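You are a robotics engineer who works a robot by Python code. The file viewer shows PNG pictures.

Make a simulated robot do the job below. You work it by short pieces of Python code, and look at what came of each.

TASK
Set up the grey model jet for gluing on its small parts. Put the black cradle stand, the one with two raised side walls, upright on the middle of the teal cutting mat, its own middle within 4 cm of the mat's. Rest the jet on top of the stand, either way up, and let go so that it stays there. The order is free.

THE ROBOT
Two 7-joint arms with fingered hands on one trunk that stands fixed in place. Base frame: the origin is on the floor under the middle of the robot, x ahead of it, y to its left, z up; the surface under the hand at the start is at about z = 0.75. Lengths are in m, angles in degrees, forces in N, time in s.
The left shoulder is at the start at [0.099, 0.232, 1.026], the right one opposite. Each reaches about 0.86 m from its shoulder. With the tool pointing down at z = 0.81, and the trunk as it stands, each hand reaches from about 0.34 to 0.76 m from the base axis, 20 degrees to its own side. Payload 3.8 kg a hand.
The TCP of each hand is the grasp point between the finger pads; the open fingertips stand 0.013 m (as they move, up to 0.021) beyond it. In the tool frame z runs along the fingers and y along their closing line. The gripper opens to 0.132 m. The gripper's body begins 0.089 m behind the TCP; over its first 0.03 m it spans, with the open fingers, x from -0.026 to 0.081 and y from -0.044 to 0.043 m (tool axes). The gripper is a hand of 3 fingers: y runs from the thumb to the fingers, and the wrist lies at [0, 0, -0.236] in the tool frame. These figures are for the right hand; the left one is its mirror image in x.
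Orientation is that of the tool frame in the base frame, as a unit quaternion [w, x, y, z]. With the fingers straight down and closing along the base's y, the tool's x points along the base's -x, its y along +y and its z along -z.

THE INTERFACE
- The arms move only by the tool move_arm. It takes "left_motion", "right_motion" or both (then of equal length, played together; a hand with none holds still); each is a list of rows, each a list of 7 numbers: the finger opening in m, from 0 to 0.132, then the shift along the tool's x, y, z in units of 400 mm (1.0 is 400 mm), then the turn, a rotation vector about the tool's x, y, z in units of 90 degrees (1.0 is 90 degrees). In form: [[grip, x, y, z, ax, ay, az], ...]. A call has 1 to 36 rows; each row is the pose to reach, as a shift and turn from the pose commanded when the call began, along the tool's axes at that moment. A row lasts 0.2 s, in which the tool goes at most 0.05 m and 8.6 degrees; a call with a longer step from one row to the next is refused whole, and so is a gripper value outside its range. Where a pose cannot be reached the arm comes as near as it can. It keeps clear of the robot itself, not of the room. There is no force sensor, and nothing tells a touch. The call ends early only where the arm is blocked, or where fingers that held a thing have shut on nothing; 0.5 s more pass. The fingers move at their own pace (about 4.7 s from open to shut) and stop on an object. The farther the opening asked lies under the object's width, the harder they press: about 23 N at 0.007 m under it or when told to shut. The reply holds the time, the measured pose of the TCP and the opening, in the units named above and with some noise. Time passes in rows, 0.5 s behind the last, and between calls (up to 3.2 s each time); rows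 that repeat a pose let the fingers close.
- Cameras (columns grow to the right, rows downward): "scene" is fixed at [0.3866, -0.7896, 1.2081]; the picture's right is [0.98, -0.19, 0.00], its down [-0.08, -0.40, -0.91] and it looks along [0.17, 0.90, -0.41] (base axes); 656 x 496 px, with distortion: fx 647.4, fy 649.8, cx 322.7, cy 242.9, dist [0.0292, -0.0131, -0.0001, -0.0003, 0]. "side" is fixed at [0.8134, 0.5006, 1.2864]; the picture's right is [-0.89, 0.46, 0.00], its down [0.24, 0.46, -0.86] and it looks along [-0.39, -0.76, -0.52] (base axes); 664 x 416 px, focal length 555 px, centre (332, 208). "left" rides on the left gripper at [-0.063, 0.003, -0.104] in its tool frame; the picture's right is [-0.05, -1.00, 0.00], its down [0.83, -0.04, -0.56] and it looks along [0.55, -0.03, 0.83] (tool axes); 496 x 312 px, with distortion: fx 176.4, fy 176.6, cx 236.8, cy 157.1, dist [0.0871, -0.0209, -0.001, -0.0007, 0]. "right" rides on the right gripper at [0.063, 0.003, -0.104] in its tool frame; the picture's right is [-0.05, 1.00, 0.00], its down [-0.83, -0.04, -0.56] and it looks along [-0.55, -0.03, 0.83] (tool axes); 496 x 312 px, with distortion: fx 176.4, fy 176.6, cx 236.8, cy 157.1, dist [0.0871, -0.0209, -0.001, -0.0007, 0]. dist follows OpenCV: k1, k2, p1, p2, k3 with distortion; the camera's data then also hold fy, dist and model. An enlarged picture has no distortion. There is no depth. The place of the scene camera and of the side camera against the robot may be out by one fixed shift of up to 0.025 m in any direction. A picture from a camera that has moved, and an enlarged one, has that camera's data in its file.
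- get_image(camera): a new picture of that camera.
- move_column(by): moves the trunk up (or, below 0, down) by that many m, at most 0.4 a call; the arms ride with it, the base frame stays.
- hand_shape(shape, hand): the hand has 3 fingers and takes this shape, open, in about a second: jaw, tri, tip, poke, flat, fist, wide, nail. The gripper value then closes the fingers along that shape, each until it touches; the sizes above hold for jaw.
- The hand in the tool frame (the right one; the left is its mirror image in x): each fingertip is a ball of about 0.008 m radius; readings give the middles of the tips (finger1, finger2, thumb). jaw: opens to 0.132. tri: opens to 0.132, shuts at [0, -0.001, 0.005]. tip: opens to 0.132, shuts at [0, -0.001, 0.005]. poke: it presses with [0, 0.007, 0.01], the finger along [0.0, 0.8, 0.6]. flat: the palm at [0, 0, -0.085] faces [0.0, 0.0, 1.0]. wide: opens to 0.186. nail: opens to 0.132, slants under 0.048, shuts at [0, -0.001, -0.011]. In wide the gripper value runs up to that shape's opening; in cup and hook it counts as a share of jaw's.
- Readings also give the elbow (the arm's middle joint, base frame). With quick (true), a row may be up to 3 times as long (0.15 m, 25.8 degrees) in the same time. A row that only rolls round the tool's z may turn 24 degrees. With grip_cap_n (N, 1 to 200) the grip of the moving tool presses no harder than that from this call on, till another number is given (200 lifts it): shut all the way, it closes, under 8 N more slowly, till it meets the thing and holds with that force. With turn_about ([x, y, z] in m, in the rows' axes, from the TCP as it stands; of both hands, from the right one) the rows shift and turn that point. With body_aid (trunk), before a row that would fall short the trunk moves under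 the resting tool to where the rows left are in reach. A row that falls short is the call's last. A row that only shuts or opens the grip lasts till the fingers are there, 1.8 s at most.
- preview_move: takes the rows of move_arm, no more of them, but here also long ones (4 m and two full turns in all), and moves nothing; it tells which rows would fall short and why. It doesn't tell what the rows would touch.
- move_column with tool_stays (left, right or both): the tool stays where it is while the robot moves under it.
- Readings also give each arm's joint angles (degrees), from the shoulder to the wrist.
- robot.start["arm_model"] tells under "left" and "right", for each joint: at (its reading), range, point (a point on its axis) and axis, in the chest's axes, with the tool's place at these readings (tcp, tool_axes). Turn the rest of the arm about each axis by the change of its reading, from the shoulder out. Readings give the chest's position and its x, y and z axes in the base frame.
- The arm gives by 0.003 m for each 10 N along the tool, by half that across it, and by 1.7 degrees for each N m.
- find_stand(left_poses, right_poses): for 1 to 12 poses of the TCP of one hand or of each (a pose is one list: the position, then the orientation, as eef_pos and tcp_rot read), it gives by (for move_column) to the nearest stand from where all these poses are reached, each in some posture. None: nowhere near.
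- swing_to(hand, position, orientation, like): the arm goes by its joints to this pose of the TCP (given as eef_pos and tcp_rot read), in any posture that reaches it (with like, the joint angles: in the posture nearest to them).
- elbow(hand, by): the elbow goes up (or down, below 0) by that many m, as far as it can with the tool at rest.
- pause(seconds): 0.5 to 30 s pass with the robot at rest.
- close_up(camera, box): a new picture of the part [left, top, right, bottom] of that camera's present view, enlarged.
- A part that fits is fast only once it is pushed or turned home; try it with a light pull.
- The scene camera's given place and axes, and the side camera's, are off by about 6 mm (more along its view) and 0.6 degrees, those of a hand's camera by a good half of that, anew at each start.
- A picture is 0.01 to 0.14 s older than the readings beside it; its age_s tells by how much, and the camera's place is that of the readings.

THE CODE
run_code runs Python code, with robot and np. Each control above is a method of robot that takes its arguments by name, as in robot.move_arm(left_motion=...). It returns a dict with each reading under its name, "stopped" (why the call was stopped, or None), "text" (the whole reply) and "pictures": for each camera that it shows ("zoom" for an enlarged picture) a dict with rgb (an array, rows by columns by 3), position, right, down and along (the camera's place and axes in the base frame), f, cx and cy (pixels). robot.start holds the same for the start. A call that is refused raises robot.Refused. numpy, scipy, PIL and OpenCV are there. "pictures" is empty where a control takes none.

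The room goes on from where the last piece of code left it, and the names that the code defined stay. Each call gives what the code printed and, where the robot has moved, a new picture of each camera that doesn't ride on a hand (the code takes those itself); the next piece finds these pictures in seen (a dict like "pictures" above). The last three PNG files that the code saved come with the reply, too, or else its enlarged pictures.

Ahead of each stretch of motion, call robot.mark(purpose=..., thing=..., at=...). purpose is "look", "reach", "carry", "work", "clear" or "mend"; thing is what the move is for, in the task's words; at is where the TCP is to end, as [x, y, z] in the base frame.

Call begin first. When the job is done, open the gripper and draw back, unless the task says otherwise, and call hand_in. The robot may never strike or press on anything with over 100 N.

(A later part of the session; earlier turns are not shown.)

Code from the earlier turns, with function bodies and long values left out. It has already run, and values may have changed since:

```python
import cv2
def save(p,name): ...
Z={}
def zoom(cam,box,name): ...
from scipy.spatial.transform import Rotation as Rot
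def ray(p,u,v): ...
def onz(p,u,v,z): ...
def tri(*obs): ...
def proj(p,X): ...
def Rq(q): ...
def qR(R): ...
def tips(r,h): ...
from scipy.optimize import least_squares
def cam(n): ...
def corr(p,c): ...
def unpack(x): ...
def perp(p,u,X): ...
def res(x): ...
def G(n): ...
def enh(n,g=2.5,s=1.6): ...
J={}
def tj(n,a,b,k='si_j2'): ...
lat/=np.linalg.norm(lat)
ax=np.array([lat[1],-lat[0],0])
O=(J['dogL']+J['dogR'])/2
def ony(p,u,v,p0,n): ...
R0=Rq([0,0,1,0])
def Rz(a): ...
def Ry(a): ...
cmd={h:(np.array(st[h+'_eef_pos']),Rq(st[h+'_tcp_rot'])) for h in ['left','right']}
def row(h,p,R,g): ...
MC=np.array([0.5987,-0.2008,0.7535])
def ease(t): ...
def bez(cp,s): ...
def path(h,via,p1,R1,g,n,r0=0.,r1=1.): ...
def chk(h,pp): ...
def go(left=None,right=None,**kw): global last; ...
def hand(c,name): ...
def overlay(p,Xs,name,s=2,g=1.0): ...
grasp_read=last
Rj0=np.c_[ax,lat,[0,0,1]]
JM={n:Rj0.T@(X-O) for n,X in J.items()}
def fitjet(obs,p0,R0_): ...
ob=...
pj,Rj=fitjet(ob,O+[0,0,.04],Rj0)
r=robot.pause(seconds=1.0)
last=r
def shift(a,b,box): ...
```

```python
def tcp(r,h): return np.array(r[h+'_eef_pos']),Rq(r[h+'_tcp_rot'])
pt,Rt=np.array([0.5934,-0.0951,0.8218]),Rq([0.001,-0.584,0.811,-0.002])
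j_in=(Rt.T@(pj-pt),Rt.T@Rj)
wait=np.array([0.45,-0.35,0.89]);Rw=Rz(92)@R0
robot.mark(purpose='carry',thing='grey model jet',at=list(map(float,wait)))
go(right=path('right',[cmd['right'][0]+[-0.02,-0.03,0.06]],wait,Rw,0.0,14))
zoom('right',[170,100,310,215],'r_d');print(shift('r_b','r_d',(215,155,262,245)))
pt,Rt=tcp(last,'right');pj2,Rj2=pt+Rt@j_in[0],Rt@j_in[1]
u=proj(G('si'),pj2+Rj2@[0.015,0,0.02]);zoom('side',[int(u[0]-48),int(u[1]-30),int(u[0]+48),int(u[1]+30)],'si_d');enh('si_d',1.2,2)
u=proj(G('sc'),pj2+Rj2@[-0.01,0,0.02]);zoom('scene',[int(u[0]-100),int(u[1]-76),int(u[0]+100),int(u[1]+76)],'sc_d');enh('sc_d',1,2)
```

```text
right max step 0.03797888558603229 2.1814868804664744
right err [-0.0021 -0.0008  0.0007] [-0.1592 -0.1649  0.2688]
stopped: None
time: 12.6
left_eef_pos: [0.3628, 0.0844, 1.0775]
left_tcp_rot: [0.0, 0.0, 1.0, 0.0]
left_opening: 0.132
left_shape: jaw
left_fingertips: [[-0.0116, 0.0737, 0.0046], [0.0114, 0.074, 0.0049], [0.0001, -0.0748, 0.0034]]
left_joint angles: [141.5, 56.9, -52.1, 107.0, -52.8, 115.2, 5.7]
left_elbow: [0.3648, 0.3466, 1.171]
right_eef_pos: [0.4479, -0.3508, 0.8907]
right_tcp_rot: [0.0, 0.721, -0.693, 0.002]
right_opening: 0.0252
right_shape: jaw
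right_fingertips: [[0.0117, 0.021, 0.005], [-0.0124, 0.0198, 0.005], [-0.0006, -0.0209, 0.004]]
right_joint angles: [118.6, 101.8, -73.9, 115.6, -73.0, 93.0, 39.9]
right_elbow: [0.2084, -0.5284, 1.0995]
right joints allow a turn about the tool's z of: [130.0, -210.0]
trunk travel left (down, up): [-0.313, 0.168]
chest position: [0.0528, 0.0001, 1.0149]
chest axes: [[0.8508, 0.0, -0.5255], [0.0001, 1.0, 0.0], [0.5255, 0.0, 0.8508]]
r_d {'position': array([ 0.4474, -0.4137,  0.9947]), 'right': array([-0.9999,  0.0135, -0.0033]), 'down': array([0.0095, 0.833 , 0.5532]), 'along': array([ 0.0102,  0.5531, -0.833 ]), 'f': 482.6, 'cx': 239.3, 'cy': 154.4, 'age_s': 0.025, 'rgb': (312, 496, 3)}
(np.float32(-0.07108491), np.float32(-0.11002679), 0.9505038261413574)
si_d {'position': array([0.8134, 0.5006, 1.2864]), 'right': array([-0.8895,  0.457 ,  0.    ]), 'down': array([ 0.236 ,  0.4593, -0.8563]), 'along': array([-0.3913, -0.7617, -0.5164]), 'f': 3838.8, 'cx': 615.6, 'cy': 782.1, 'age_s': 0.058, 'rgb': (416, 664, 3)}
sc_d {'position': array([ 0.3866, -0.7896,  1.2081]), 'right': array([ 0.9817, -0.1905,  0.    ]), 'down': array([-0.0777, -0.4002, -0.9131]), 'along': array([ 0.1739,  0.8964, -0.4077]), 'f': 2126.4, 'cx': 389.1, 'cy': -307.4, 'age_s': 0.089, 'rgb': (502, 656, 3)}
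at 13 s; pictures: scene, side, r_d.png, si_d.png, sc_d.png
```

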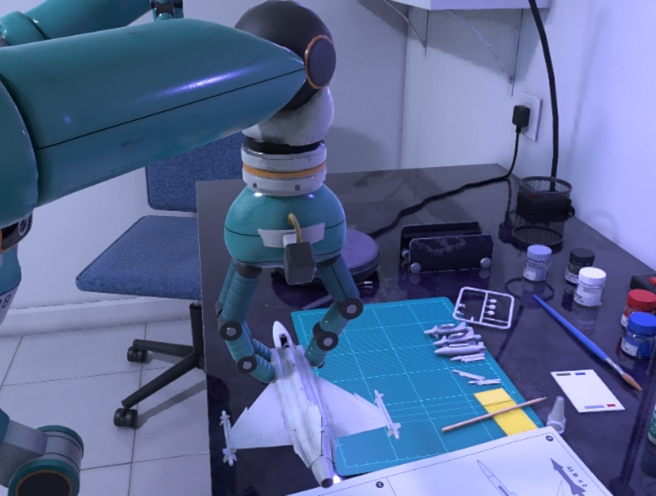

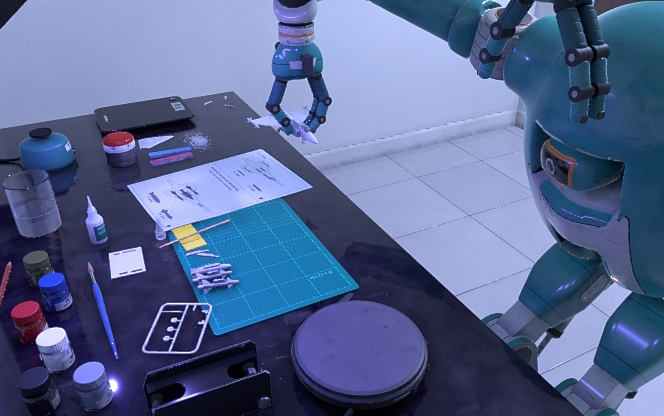

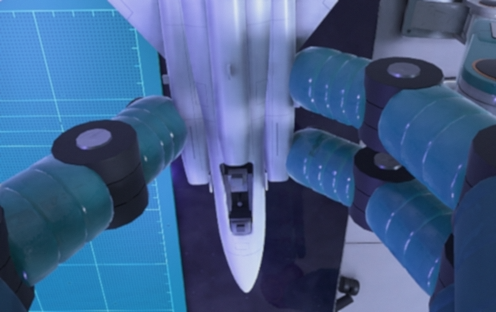

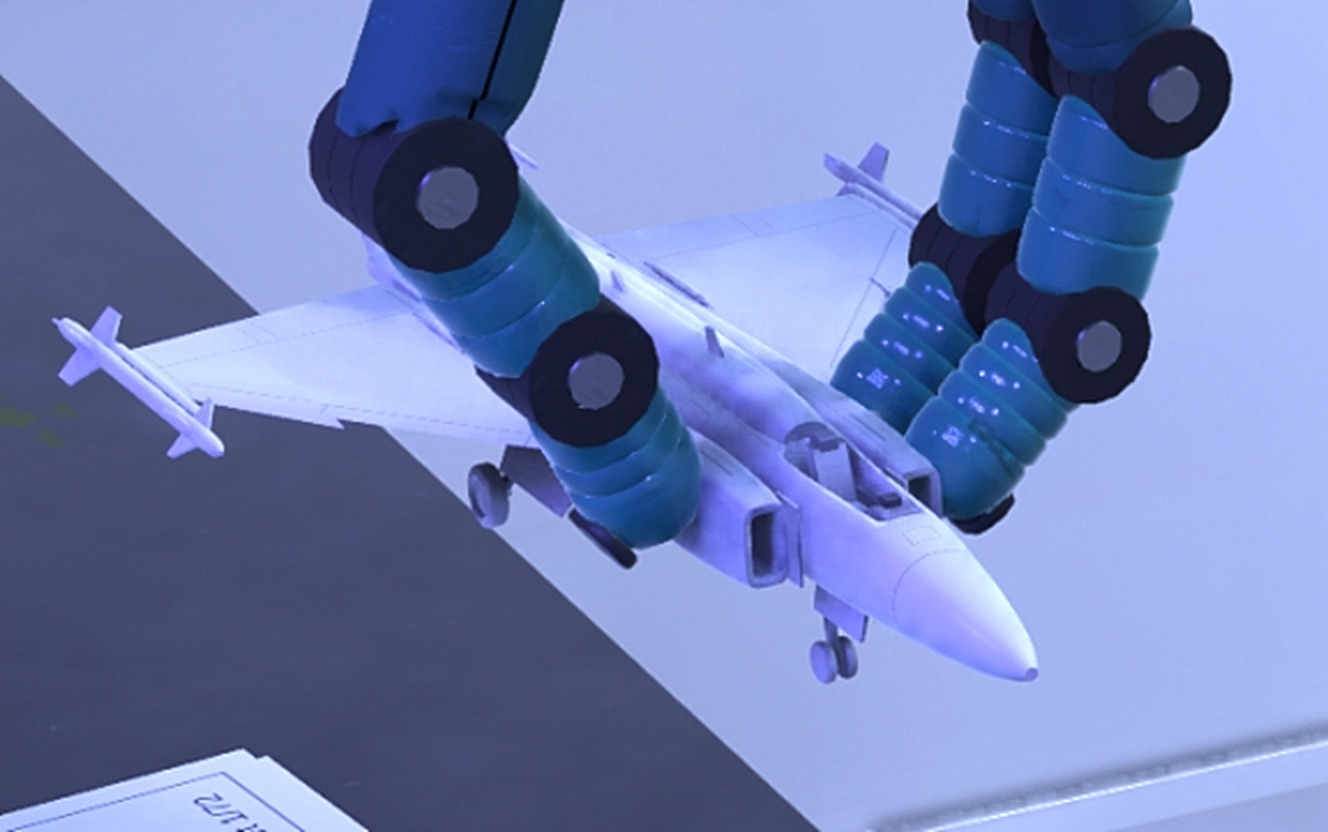

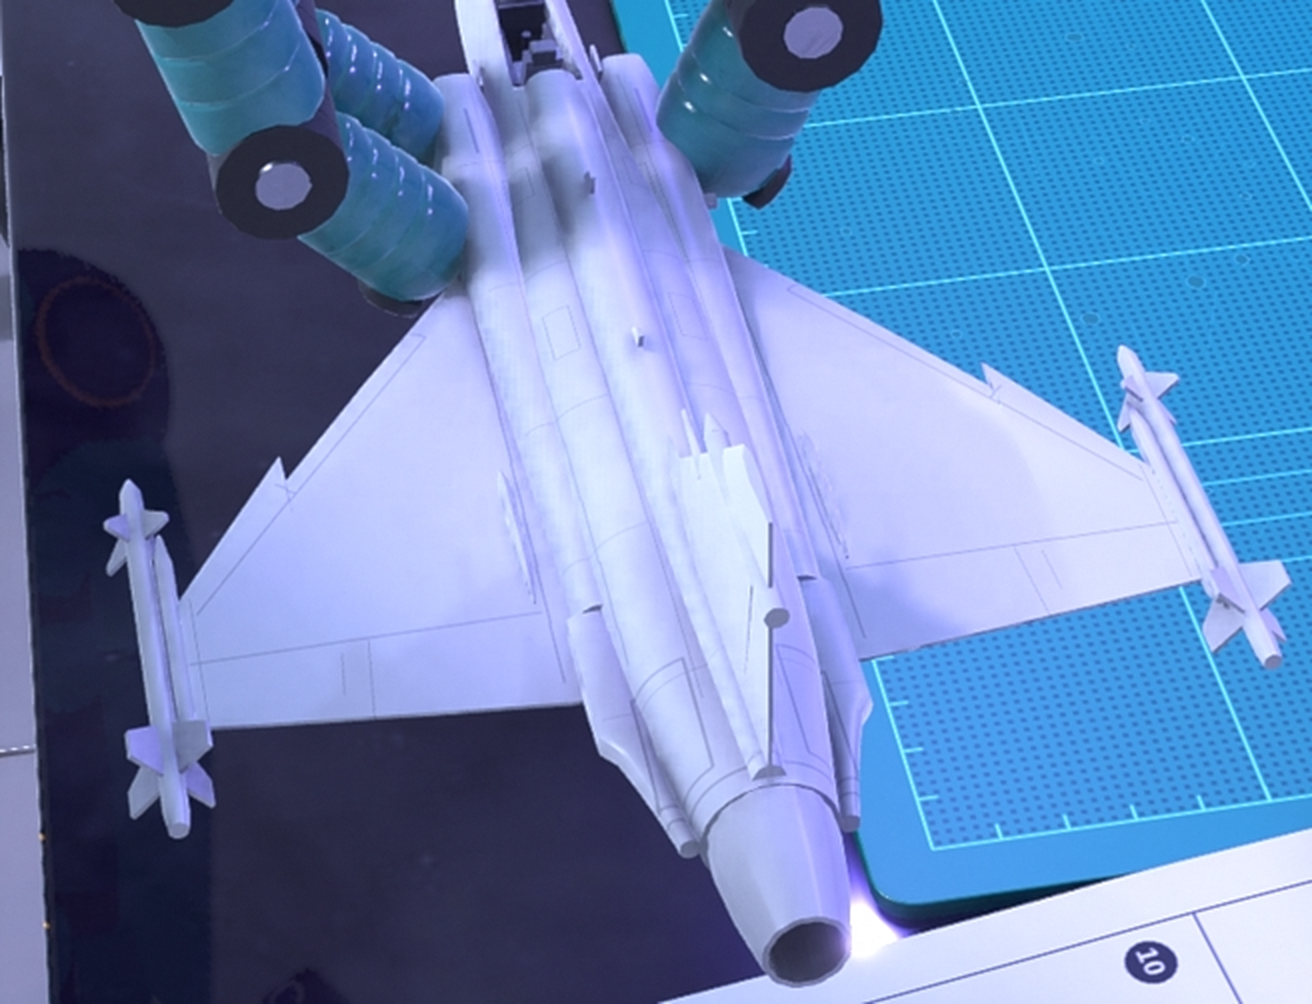

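```python
ob=[(G('sc_d'),n,(u/2,v/2)) for n,u,v in [('dogL',279,457),('dogR',983,363),('misL',128,480),('misR',1122,346),('misLt',178,831),('misRt',1272,661),('ant1',589,192),('ant2',638,344),('slatL',423,335),('slatR',789,289),('noztop',803,920)]]+[(G('si_d'),n,(u/2,v/2)) for n,u,v in [('nose',1031,674),('intR',764,509),('misR',222,455),('ant1',717,356),('dogR',343,428),('misRt',60,323),('misLt',828,160)]]
pj2,Rj2=fitjet(ob,pj2,Rj2)
def jray(p,u,v,pj,Rj):
    o,d=ray(p,u,v);return Rj.T@(o-pj),Rj.T@d
def jhit(p,u,v,pj,Rj,k,val):
    o,d=jray(p,u,v,pj,Rj);return (o+d*(val-o[k])/d[k])*1000
print('nose chk',jhit(G('si_d'),1031/2,674/2,pj2,Rj2,1,0.0003))
print('nosewheel axle',jhit(G('si_d'),834/2,659/2,pj2,Rj2,1,0),jhit(G('si_d'),834/2,659/2,pj2,Rj2,2,0.003))
print('mainwheel axle',jhit(G('si_d'),489/2,495/2,pj2,Rj2,2,0.0043))
print('mainwheel low rear',jhit(G('sc_b'),790/2,786/2,pj,Rj,2,0.0006))
print('door',jhit(G('si_d'),565/2,516/2,pj2,Rj2,1,-0.012),jhit(G('si_d'),863/2,642/2,pj2,Rj2,1,-0.003))
print('intake bottom',jhit(G('si_d'),768/2,586/2,pj2,Rj2,1,-0.011))
zoom('side',[135,345,215,405],'si_s1');enh('si_s1',0.6,2)
zoom('side',[200,335,280,395],'si_s2');enh('si_s2',0.6,2)
zoom('scene',[395,212,500,280],'sc_s1');enh('sc_s1',0.6,2)
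```

```text
jet at [ 0.449  -0.3968  0.8576] yaw,pitch,roll [92.0953 -1.1533  0.8518] rms 0.00016888484696618824
nose chk [115.5362   0.3     21.9454]
nosewheel axle [60.0607  0.      3.522 ] [58.9763  0.514   3.    ]
mainwheel axle [-13.2447 -15.6127   4.3   ]
mainwheel low rear [-13.8414 -16.2619   0.6   ]
door [  3.7993 -12.       6.3948] [75.2691 -3.     12.1954]
intake bottom [ 64.8921 -11.      17.9998]
si_s1 {'position': array([0.8134, 0.5006, 1.2864]), 'right': array([-0.8895,  0.457 ,  0.    ]), 'down': array([ 0.236 ,  0.4593, -0.8563]), 'along': array([-0.3913, -0.7617, -0.5164]), 'f': 3848.1, 'cx': 1420.5, 'cy': -949.9, 'age_s': 0.058, 'rgb': (416, 664, 3)}
si_s2 {'position': array([0.8134, 0.5006, 1.2864]), 'right': array([-0.8895,  0.457 ,  0.    ]), 'down': array([ 0.236 ,  0.4593, -0.8563]), 'along': array([-0.3913, -0.7617, -0.5164]), 'f': 3848.1, 'cx': 969.9, 'cy': -880.5, 'age_s': 0.058, 'rgb': (416, 664, 3)}
sc_s1 {'position': array([ 0.3866, -0.7896,  1.2081]), 'right': array([ 0.9817, -0.1905,  0.    ]), 'down': array([-0.0777, -0.4002, -0.9131]), 'along': array([ 0.1739,  0.8964, -0.4077]), 'f': 4057.7, 'cx': -453.3, 'cy': 231.4, 'age_s': 0.089, 'rgb': (502, 656, 3)}
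at 13 s; pictures: si_s1.png, si_s2.png, sc_s1.png
```

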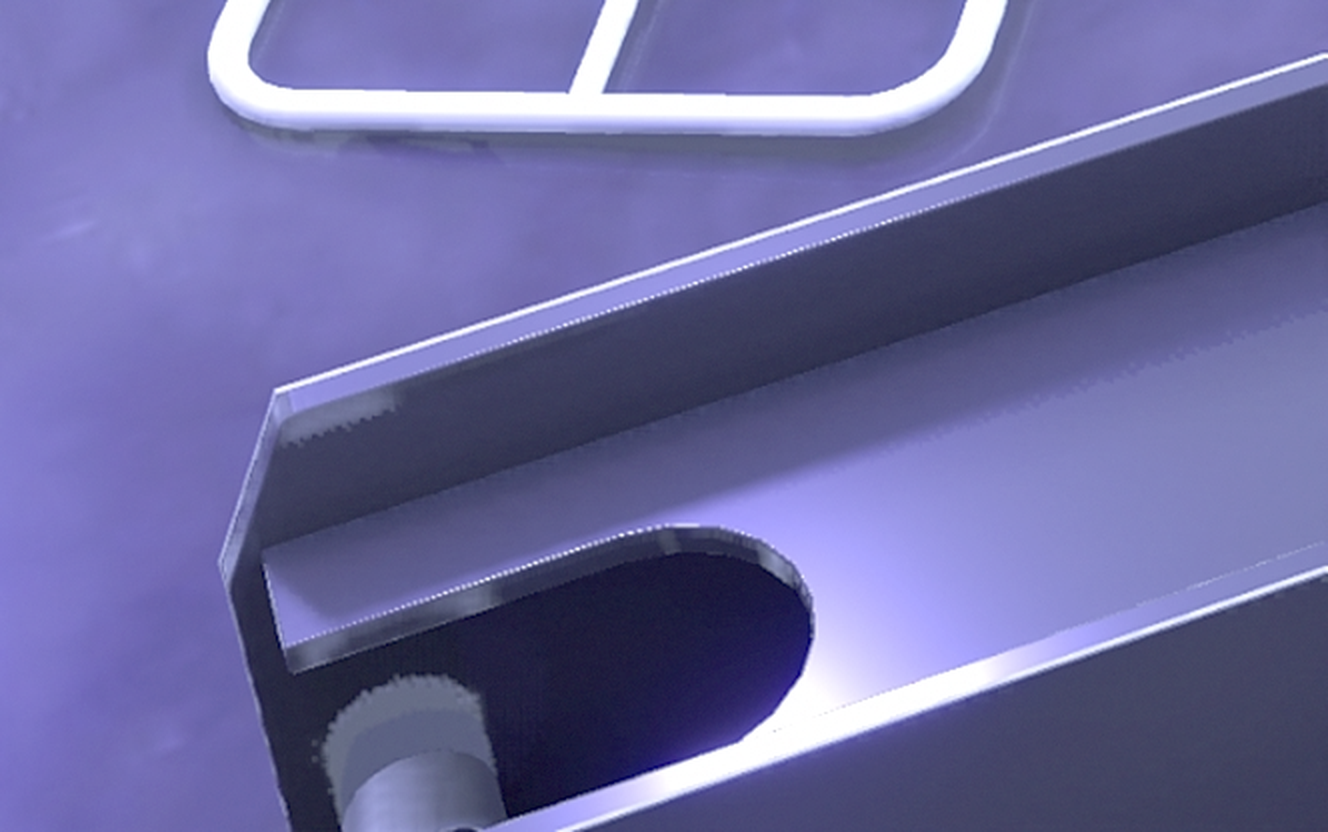

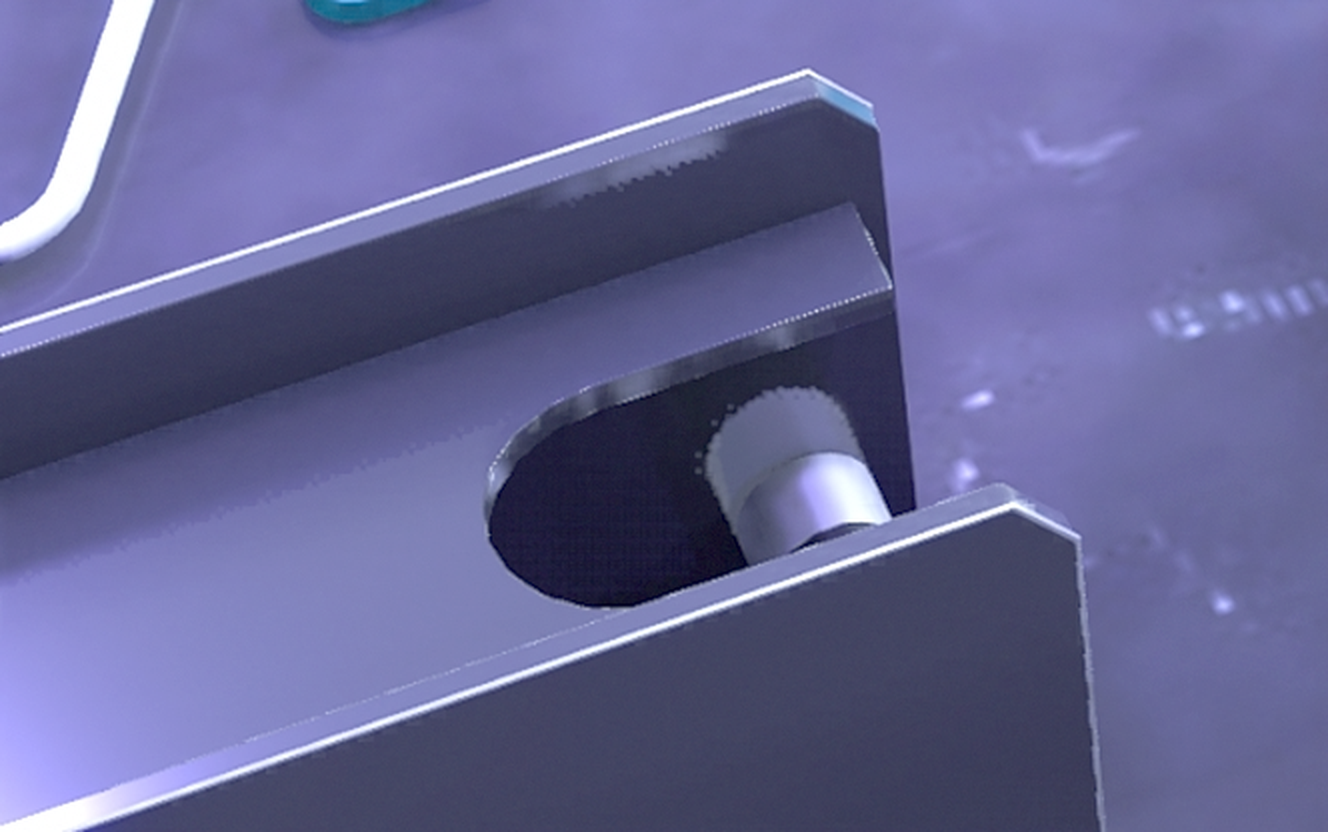

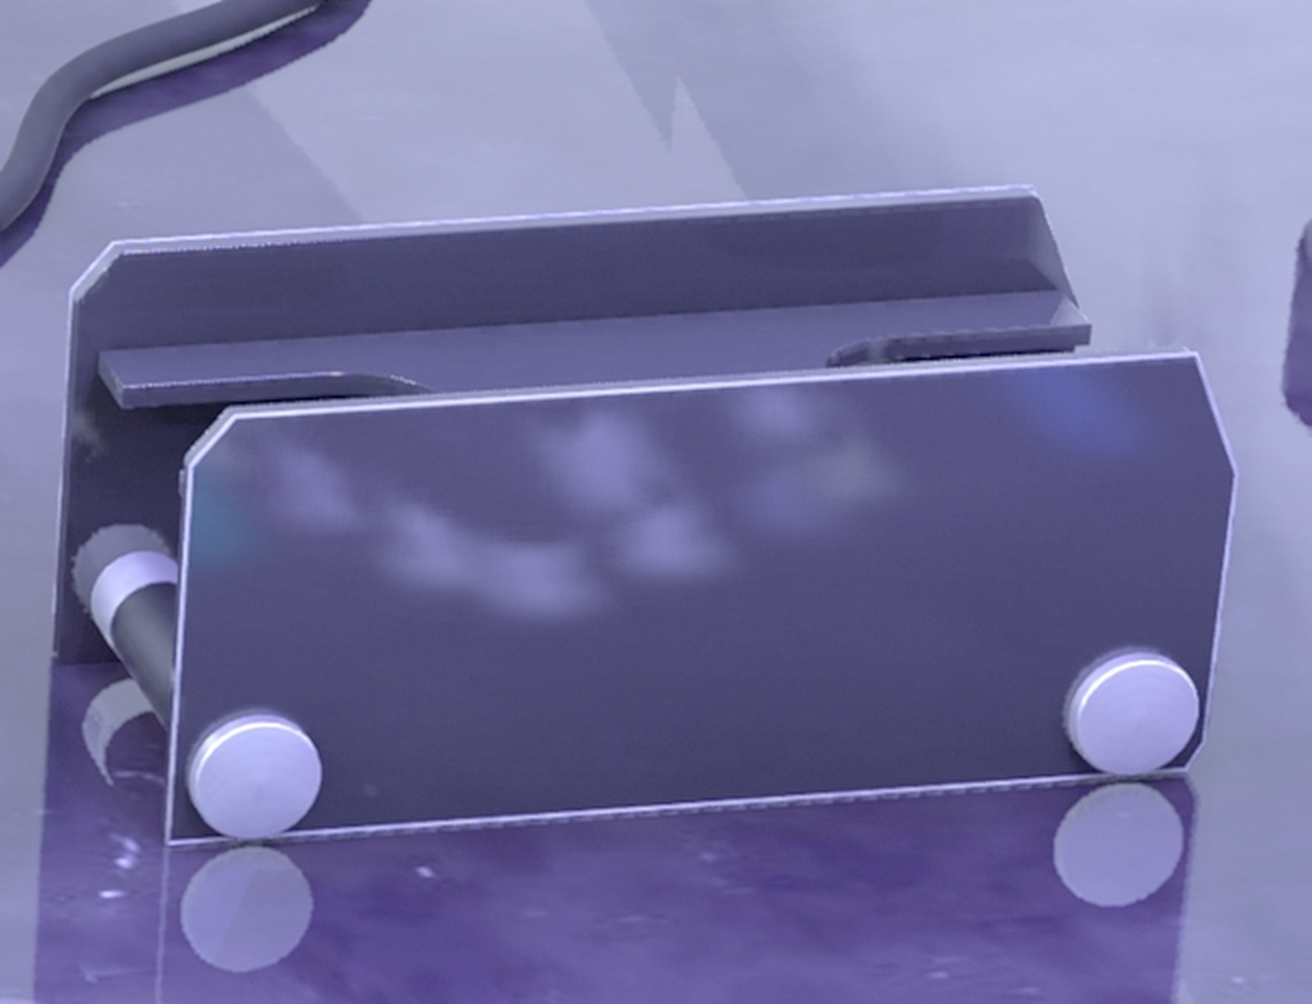

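```python
A=G('sc_s1');B1=G('si_s1');B2=G('si_s2')
SP={}
for n,a,B,b in [('fo-',(236,418),B2,(808,70)),('fo+',(1196,355),B1,(276,389)),('bo-',(114,241),B2,(1016,504)),('bi-',(119,254),B2,(1001,483)),('fi-',(230,406),B2,(820,97)),('foc',(190,467),B2,(872,104)),('boc',(70,291),B2,(1079,541))]:
    SP[n],e=tri((A,a[0]/2,a[1]/2),(B,b[0]/2,b[1]/2));print(n,SP[n],e)
sa=SP['fo+']-SP['fo-'];sa[2]=0;sa/=np.linalg.norm(sa);sn=np.array([-sa[1],sa[0],0]);Rs0=np.c_[sa,sn,[0,0,1]];syaw=np.degrees(np.arctan2(sa[1],sa[0]))
SP['bo+']=onz(A,1032/2,186/2,SP['bo-'][2])
SP['fb-']=ony(A,170/2,845/2,SP['fo-'],sn);SP['fm+']=ony(A,1237/2,472/2,SP['fo-'],sn);SP['fb+']=ony(A,1187/2,771/2,SP['fo-'],sn)
SP['dk-']=ony(B2,852/2,203/2,SP['fi-'],sn);SP['dk+']=ony(B1,263/2,550/2,SP['fi-'],sn);SP['dkb-']=ony(A,100/2,352/2,SP['bi-'],sn);SP['dkb+']=ony(A,1060/2,291/2,SP['bi-'],sn)
zd=np.mean([SP[k][2] for k in ['dk-','dk+','dkb-','dkb+']])
SP['n-e']=onz(B2,890/2,288/2,zd);SP['n+e']=onz(B1,285/2,648/2,zd);SP['nb-e']=onz(A,124/2,388/2,zd);SP['nb+e']=onz(A,1089/2,325/2,zd)
SP['n-']=onz(B2,490/2,540/2,zd);SP['n+']=onz(B1,813/2,610/2,zd)
SO=SP['fo-']+sn*((SP['bo-']-SP['fo-'])@sn)/2;SO=SO+sa*(((SP['fb-']+SP['fm+'])/2-SO)@sa);SO[2]=0.7505
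SM={n:Rs0.T@(X-SO) for n,X in SP.items()}
print(SO,syaw)
for n in SM: print(n,SM[n]*1000)
```

```text
fo- [0.6849 0.0302 0.8064] [0.0001, 0.0001]
fo+ [0.8026 0.0259 0.8064] [0.0, 0.0]
bo- [0.6868 0.0833 0.8067] [0.0002, 0.0002]
bi- [0.6867 0.0803 0.8062] [0.0, 0.0]
fi- [0.6852 0.0336 0.8065] [0.0002, 0.0002]
foc [0.6797 0.0305 0.8005] [0.0001, 0.0001]
boc [0.6818 0.0836 0.8003] [0.0, 0.0]
[0.7458 0.0546 0.7505] -2.0922882640815432
fo- [-59.9954 -26.567   55.9   ]
fo+ [ 57.7831 -26.567   55.9   ]
bo- [-60.0353  26.567   56.2   ]
bi- [-60.0257  23.5653  55.7   ]
fi- [-59.8197 -23.1583  56.    ]
foc [-65.2029 -26.457   50.    ]
boc [-65.0429  26.6842  49.8   ]
bo+ [57.6392 25.7124 56.2   ]
fb- [-64.6944 -26.567    0.4612]
fm+ [ 64.6944 -26.567   40.1264]
fb+ [ 62.8453 -26.567    0.3289]
dk- [-61.8799 -23.1583  42.8129]
dk+ [ 61.5547 -23.1583  42.8549]
dkb- [-61.7225  23.5653  42.7808]
dkb+ [61.8682 23.5653 42.6174]
n-e [-61.7289 -12.5161  42.7665]
n+e [ 61.5821 -12.499   42.7665]
nb-e [-61.7427  12.5567  42.7665]
nb+e [61.2856 12.507  42.7665]
n- [-23.697   -0.055   42.7665]
n+ [23.3567  1.3423 42.7665]
at 13 s; pictures: none, as the robot has not moved
```

```python
Ra=Rz(syaw)@Ry(-30)@R0
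pa=SO+[0,0,0.033]-Ra[:,2]*0.005
prea=pa-Ra[:,2]*0.05
pp=path('left',[[0.46,0.075,0.90],prea-Ra[:,2]*0.09],prea,Ra,0.082,18,0,0.75)
print(robot.preview_move(left_motion=[row('left',*x) for x in pp]+[row('left',pa,Ra,0.08)])['text'])
robot.mark(purpose='reach',thing='black cradle stand',at=list(map(float,pa)))
go(left=pp)
hand('left','l1');overlay(Z['l1'],list(SP.values())+list(tips(last,'left')),'l1')
zoom('scene',[380,165,520,290],'sc_a');overlay(G('sc_a'),tips(last,'left'),'sc_a',1)
```

```text
every row is in reach
left fingertips at the last pose, as now bent (base frame): [[0.758, 0.129, 0.79], [0.737, 0.129, 0.778], [0.742, -0.02, 0.785]]
left max step 0.03967271564014754 3.3305502479028224
left err [-0.001  -0.0002 -0.0004] [-0.0772  0.0943  0.1729]
stopped: None
time: 16.4
left_eef_pos: [0.7173, 0.0554, 0.8307]
left_tcp_rot: [0.258, 0.016, 0.966, -0.005]
left_opening: 0.0805
left_shape: jaw
left_fingertips: [[-0.0117, 0.0492, 0.005], [0.0125, 0.0484, 0.0057], [0.0006, -0.0498, 0.0035]]
left_joint angles: [121.4, 43.3, -79.9, 74.7, -110.0, 71.7, -29.2]
left_elbow: [0.4202, 0.295, 1.0478]
right_eef_pos: [0.4481, -0.3506, 0.8907]
right_tcp_rot: [0.0, 0.721, -0.693, 0.002]
right_opening: 0.0252
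right_shape: jaw
right_fingertips: [[0.0117, 0.021, 0.005], [-0.0124, 0.0198, 0.005], [-0.0006, -0.0209, 0.004]]
right_joint angles: [118.7, 101.8, -73.8, 115.5, -73.0, 93.1, 39.9]
right_elbow: [0.2087, -0.5303, 1.101]
left joints allow a turn about the tool's z of: [140.0, -230.0]
trunk travel left (down, up): [-0.313, 0.168]
chest position: [0.0525, -0.001, 1.0143]
chest axes: [[0.8502, 0.0, -0.5264], [0.0, 1.0, 0.0], [0.5264, 0.0, 0.8502]]
sc_a {'position': array([ 0.3866, -0.7896,  1.2081]), 'right': array([ 0.9817, -0.1905,  0.    ]), 'down': array([-0.0777, -0.4002, -0.9131]), 'along': array([ 0.1739,  0.8964, -0.4077]), 'f': 2608.5, 'cx': -184.0, 'cy': 312.5, 'age_s': 0.084, 'rgb': (502, 656, 3)}
at 16 s; pictures: scene, side, l1.png, sc_a.png
```

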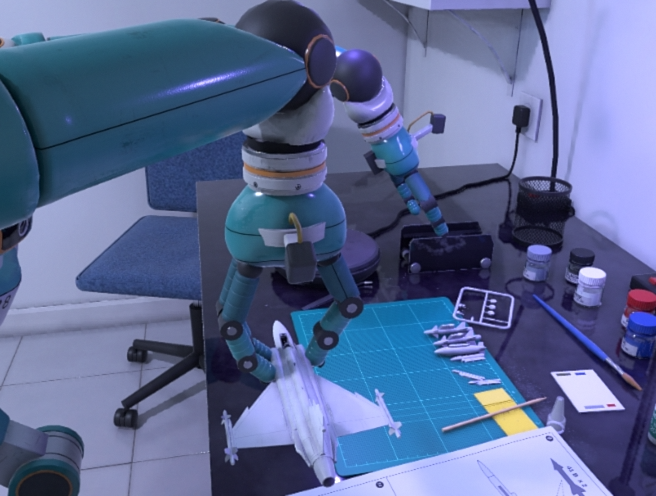

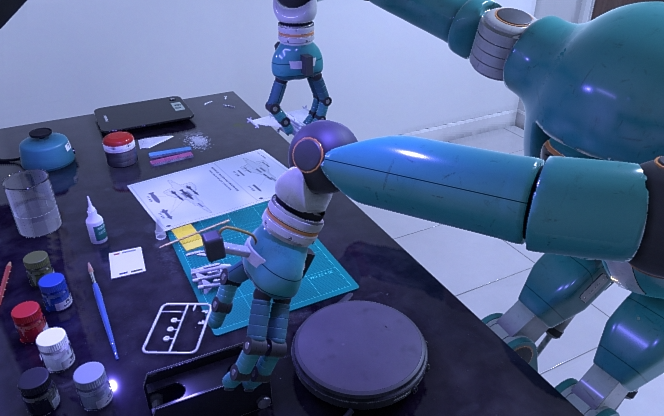

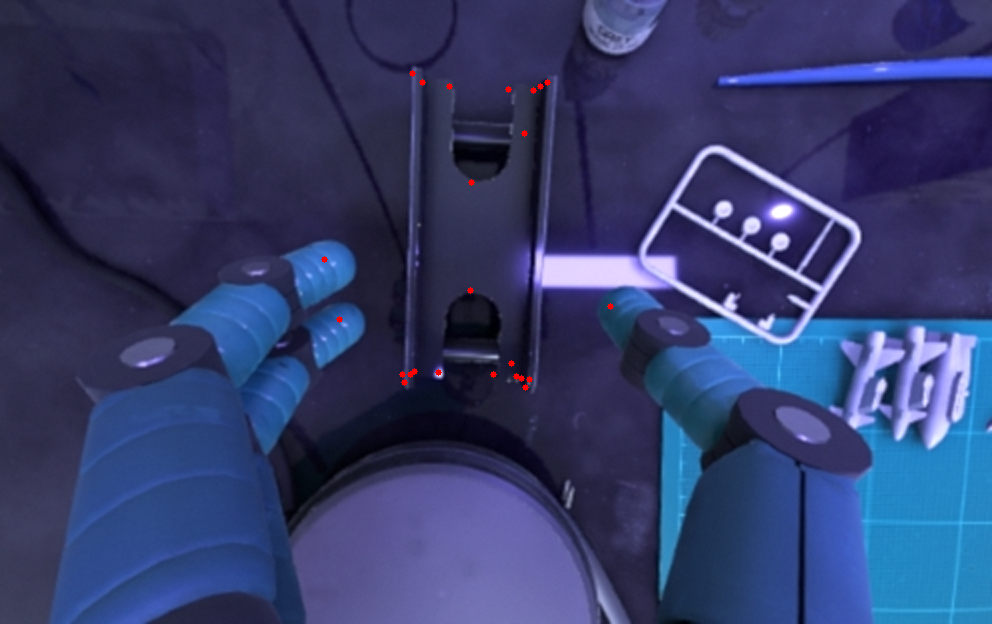

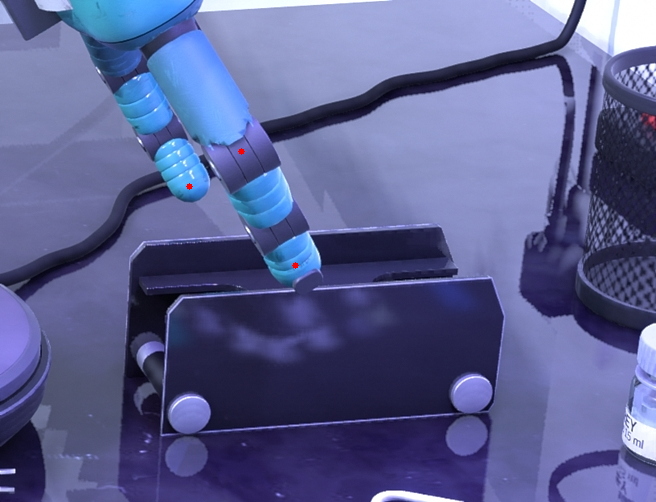

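```python
robot.mark(purpose='reach',thing='black cradle stand',at=list(map(float,pa)))
go(left=path('left',[],pa,Ra,0.072,5)+[(pa,Ra,0.0)]*3,grip_cap_n=18)
hand('left','l2')
zoom('scene',[380,175,520,290],'sc_a');overlay(G('sc_a'),list(SP.values()),'sc_a',1)
zoom('right',[170,100,310,215],'r_d');print(shift('r_b','r_d',(215,155,262,245)))
```

```text
left max step 0.014800000000000056 3.4809482651974746e-16
left err [-0.0006  0.0008 -0.0005] [-0.0772  0.0943  0.1729]
stopped: None
time: 19.4
left_eef_pos: [0.7427, 0.0555, 0.7873]
left_tcp_rot: [0.258, 0.016, 0.966, -0.005]
left_opening: 0.0483
left_shape: jaw
left_fingertips: [[-0.0117, 0.0319, 0.0056], [0.0117, 0.0329, 0.0051], [0.0004, -0.0318, 0.0037]]
left_joint angles: [117.9, 38.6, -80.9, 65.4, -111.5, 66.5, -33.0]
left_elbow: [0.4209, 0.2761, 1.0177]
right_eef_pos: [0.4482, -0.3506, 0.8907]
right_tcp_rot: [0.0, 0.721, -0.693, 0.002]
right_opening: 0.0262
right_shape: jaw
right_fingertips: [[0.0117, 0.021, 0.005], [-0.0124, 0.0198, 0.005], [-0.0006, -0.0209, 0.004]]
right_joint angles: [118.7, 101.8, -73.8, 115.5, -73.0, 93.1, 39.9]
right_elbow: [0.2087, -0.5303, 1.101]
left joints allow a turn about the tool's z of: [140.0, -230.0]
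trunk travel left (down, up): [-0.313, 0.168]
chest position: [0.0527, -0.001, 1.0143]
chest axes: [[0.8502, 0.0, -0.5265], [0.0, 1.0, 0.0], [0.5265, 0.0, 0.8502]]
sc_a {'position': array([ 0.3866, -0.7896,  1.2081]), 'right': array([ 0.9817, -0.1905,  0.    ]), 'down': array([-0.0777, -0.4002, -0.9131]), 'along': array([ 0.1739,  0.8964, -0.4077]), 'f': 2836.3, 'cx': -228.8, 'cy': 296.0, 'age_s': 0.092, 'rgb': (502, 656, 3)}
r_d {'position': array([ 0.4477, -0.4135,  0.9947]), 'right': array([-0.9999,  0.0132, -0.0031]), 'down': array([0.0093, 0.833 , 0.5532]), 'along': array([ 0.0099,  0.5531, -0.833 ]), 'f': 482.6, 'cx': 239.3, 'cy': 154.4, 'age_s': 0.029, 'rgb': (312, 496, 3)}
(np.float32(-1.097879), np.float32(-0.30772784), 0.9312120079994202)
at 19 s; pictures: scene, side, l2.png, sc_a.png, r_d.png
```

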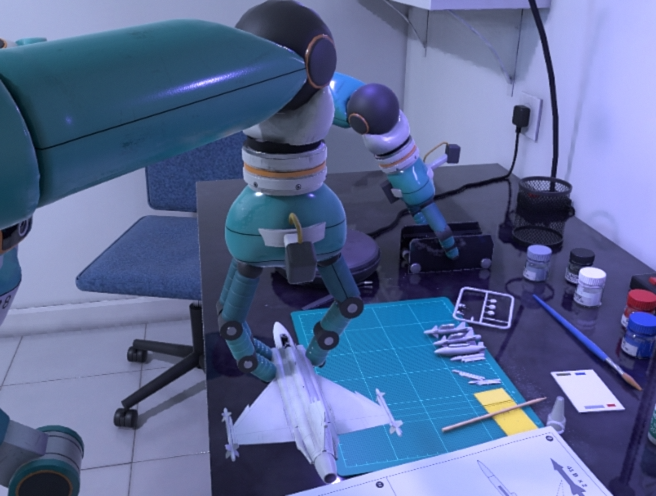

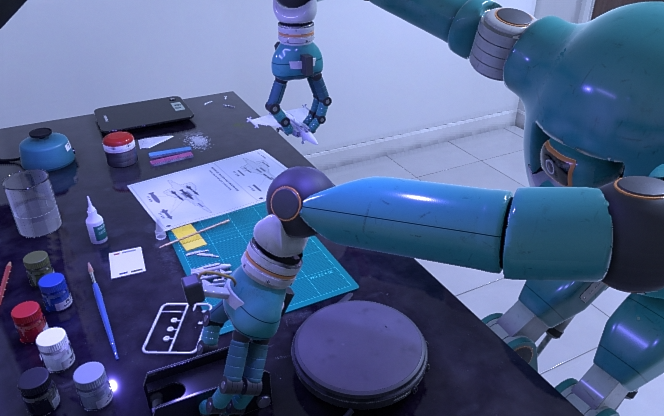

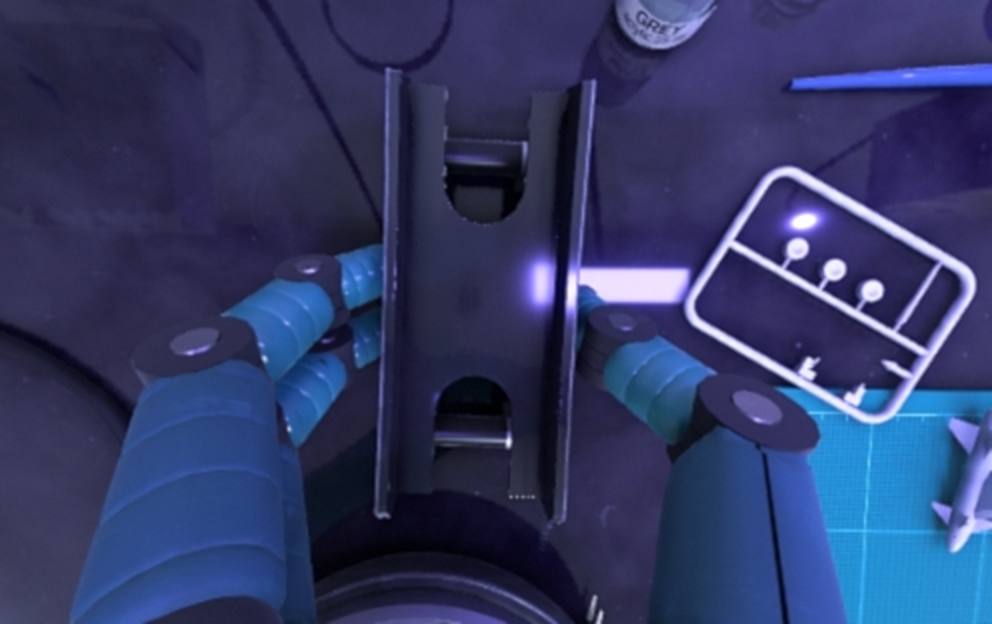

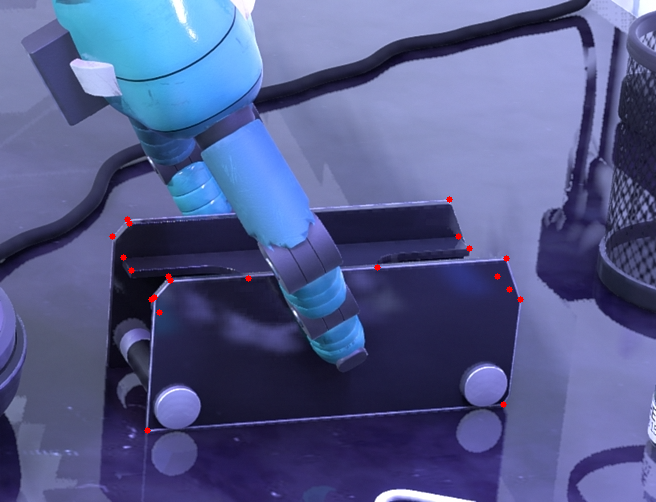

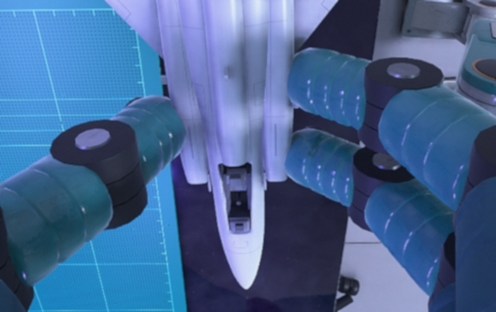

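```python
Z['sc_d0']=Z['sc_d'];Z['si_d0']=Z['si_d']
u=proj(G('si'),pj2+Rj2@[0.015,0,0.02]);zoom('side',[int(u[0]-48),int(u[1]-30),int(u[0]+48),int(u[1]+30)],'si_e');enh('si_e',1.2,2)
zoom('scene',[205,315,425,492],'sc_e');enh('sc_e',1,2)
r=robot.get_image(camera='right');print(r['text'])
```

```text
si_e {'position': array([0.8134, 0.5006, 1.2864]), 'right': array([-0.8895,  0.457 ,  0.    ]), 'down': array([ 0.236 ,  0.4593, -0.8563]), 'along': array([-0.3913, -0.7617, -0.5164]), 'f': 3838.8, 'cx': 615.6, 'cy': 782.1, 'age_s': 0.062, 'rgb': (416, 664, 3)}
sc_e {'position': array([ 0.3866, -0.7896,  1.2081]), 'right': array([ 0.9817, -0.1905,  0.    ]), 'down': array([-0.0777, -0.4002, -0.9131]), 'along': array([ 0.1739,  0.8964, -0.4077]), 'f': 1850.5, 'cx': 349.8, 'cy': -205.1, 'age_s': 0.092, 'rgb': (502, 656, 3)}
taken
at 19 s; pictures: si_e.png, sc_e.png
```

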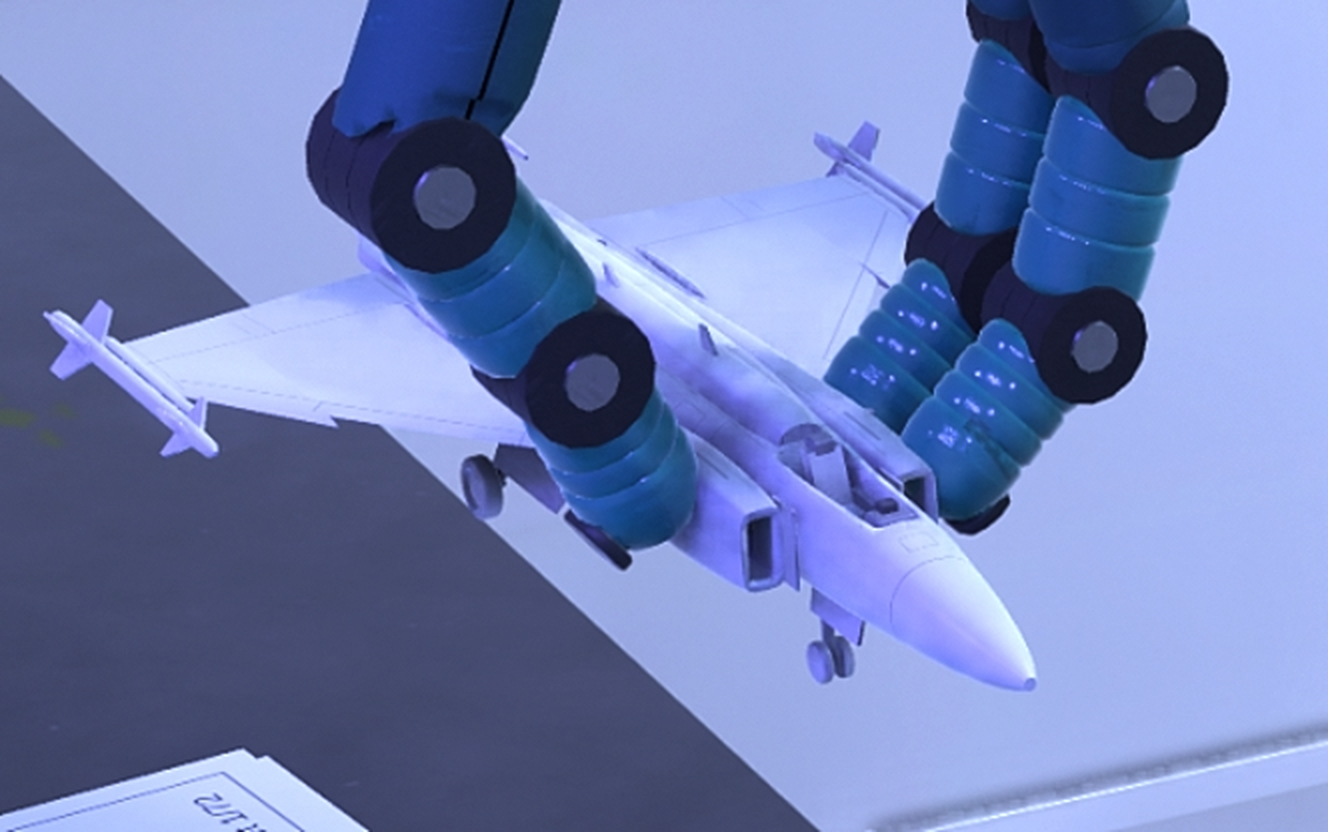

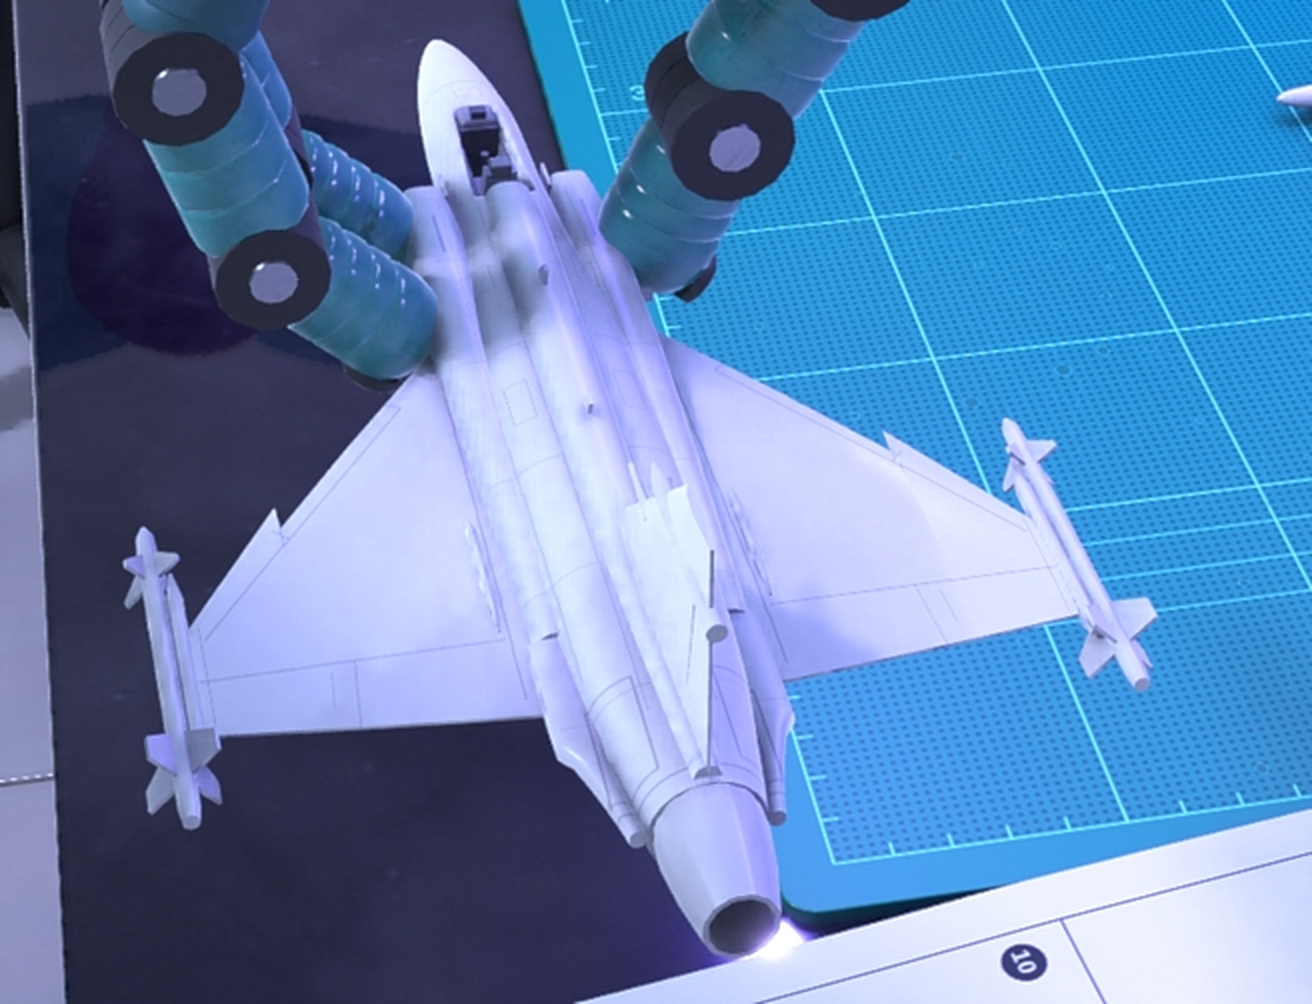

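```python
ptl,Rtl=tcp(last,'left');s_in=(Rtl.T@(SO-ptl),Rtl.T@Rs0)
Rb=Rz(-90)@Ry(-30)@R0
pb=MC-Rb@s_in[0];print(pb)
hov=pb+[0,0,0.014]
pp=path('left',[pa+[0,0,0.07],pa+[0,-0.03,0.08],hov+[0.02,0.03,0.06],hov+[0,0,0.04]],hov,Rb,0.0,24,0.15,0.88)
for p,R,g in pp[::2]: print(p,round(np.degrees(np.arctan2(-R[0,1],R[1,1]))))
t=robot.preview_move(left_motion=[row('left',*x) for x in pp]+[row('left',pb,Rb,0.0)])['text'];print(t)
if t.startswith('every row'):
    robot.mark(purpose='carry',thing='black cradle stand',at=list(map(float,pb)))
    go(left=pp)
    hand('left','l3')
    ptl,Rtl=tcp(last,'left');ps,Rs=ptl+Rtl@s_in[0],Rtl@s_in[1]
    zoom('scene',[325,280,475,420],'sc_a');overlay(G('sc_a'),[ps+Rs@x for x in SM.values()],'sc_a',2,0.7)
    zoom('right',[170,100,310,215],'r_e');print(shift('r_d','r_e',(215,155,262,245)))
```

```text
[ 0.5995 -0.1976  0.7903]
[0.7433 0.0546 0.7896] -2
[0.7432 0.054  0.8018] -2
[0.7418 0.0494 0.8201] -4
[0.7355 0.0342 0.838 ] -11
[0.7196 0.0027 0.8509] -22
[ 0.6934 -0.0445  0.8568] -36
[ 0.6616 -0.0984  0.8556] -51
[ 0.6326 -0.1457  0.8485] -65
[ 0.6127 -0.1772  0.8372] -78
[ 0.6029 -0.1923  0.8243] -86
[ 0.5999 -0.1969  0.8125] -90
[ 0.5995 -0.1976  0.8053] -90
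every row is in reach
left fingertips at the last pose, as now bent (base frame): [[0.631, -0.21, 0.793], [0.632, -0.189, 0.781], [0.567, -0.199, 0.787]]
left max step 0.031389495647180334 7.516249587001579
left err [-0.001   0.0004  0.0003] [-0.0978 -0.0993 -0.0573]
stopped: None
time: 24.5
left_eef_pos: [0.5985, -0.1972, 0.8046]
left_tcp_rot: [0.184, 0.683, 0.682, -0.183]
left_opening: 0.0483
left_shape: jaw
left_fingertips: [[-0.0117, 0.0319, 0.0056], [0.0117, 0.0329, 0.0051], [0.0004, -0.0318, 0.0037]]
left_joint angles: [118.2, 16.7, -66.8, 49.8, -82.5, 68.2, -125.1]
left_elbow: [0.4134, 0.1583, 0.9955]
right_eef_pos: [0.4482, -0.3506, 0.8906]
right_tcp_rot: [0.0, 0.721, -0.693, 0.002]
right_opening: 0.0258
right_shape: jaw
right_fingertips: [[0.0117, 0.021, 0.005], [-0.0124, 0.0198, 0.005], [-0.0006, -0.0209, 0.004]]
right_joint angles: [118.7, 101.8, -73.8, 115.5, -73.0, 93.1, 39.9]
right_elbow: [0.2087, -0.5303, 1.101]
left joints allow a turn about the tool's z of: [40.0, -300.0]
trunk travel left (down, up): [-0.313, 0.168]
chest position: [0.0527, -0.001, 1.0143]
chest axes: [[0.8502, 0.0, -0.5265], [0.0, 1.0, 0.0], [0.5265, 0.0, 0.8502]]
sc_a {'position': array([ 0.3866, -0.7896,  1.2081]), 'right': array([ 0.9817, -0.1905,  0.    ]), 'down': array([-0.0777, -0.4002, -0.9131]), 'along': array([ 0.1739,  0.8964, -0.4077]), 'f': 2334.0, 'cx': 49.7, 'cy': -133.2, 'age_s': 0.074, 'rgb': (502, 656, 3)}
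r_e {'position': array([ 0.4477, -0.4134,  0.9947]), 'right': array([-0.9999,  0.0131, -0.0031]), 'down': array([0.0093, 0.833 , 0.5532]), 'along': array([ 0.0099,  0.5531, -0.833 ]), 'f': 482.6, 'cx': 239.3, 'cy': 154.4, 'age_s': 0.044, 'rgb': (312, 496, 3)}
(np.float32(0.04923204), np.float32(-0.03395065), 0.9979791045188904)
at 25 s; pictures: scene, side, l3.png, sc_a.png, r_e.png
```

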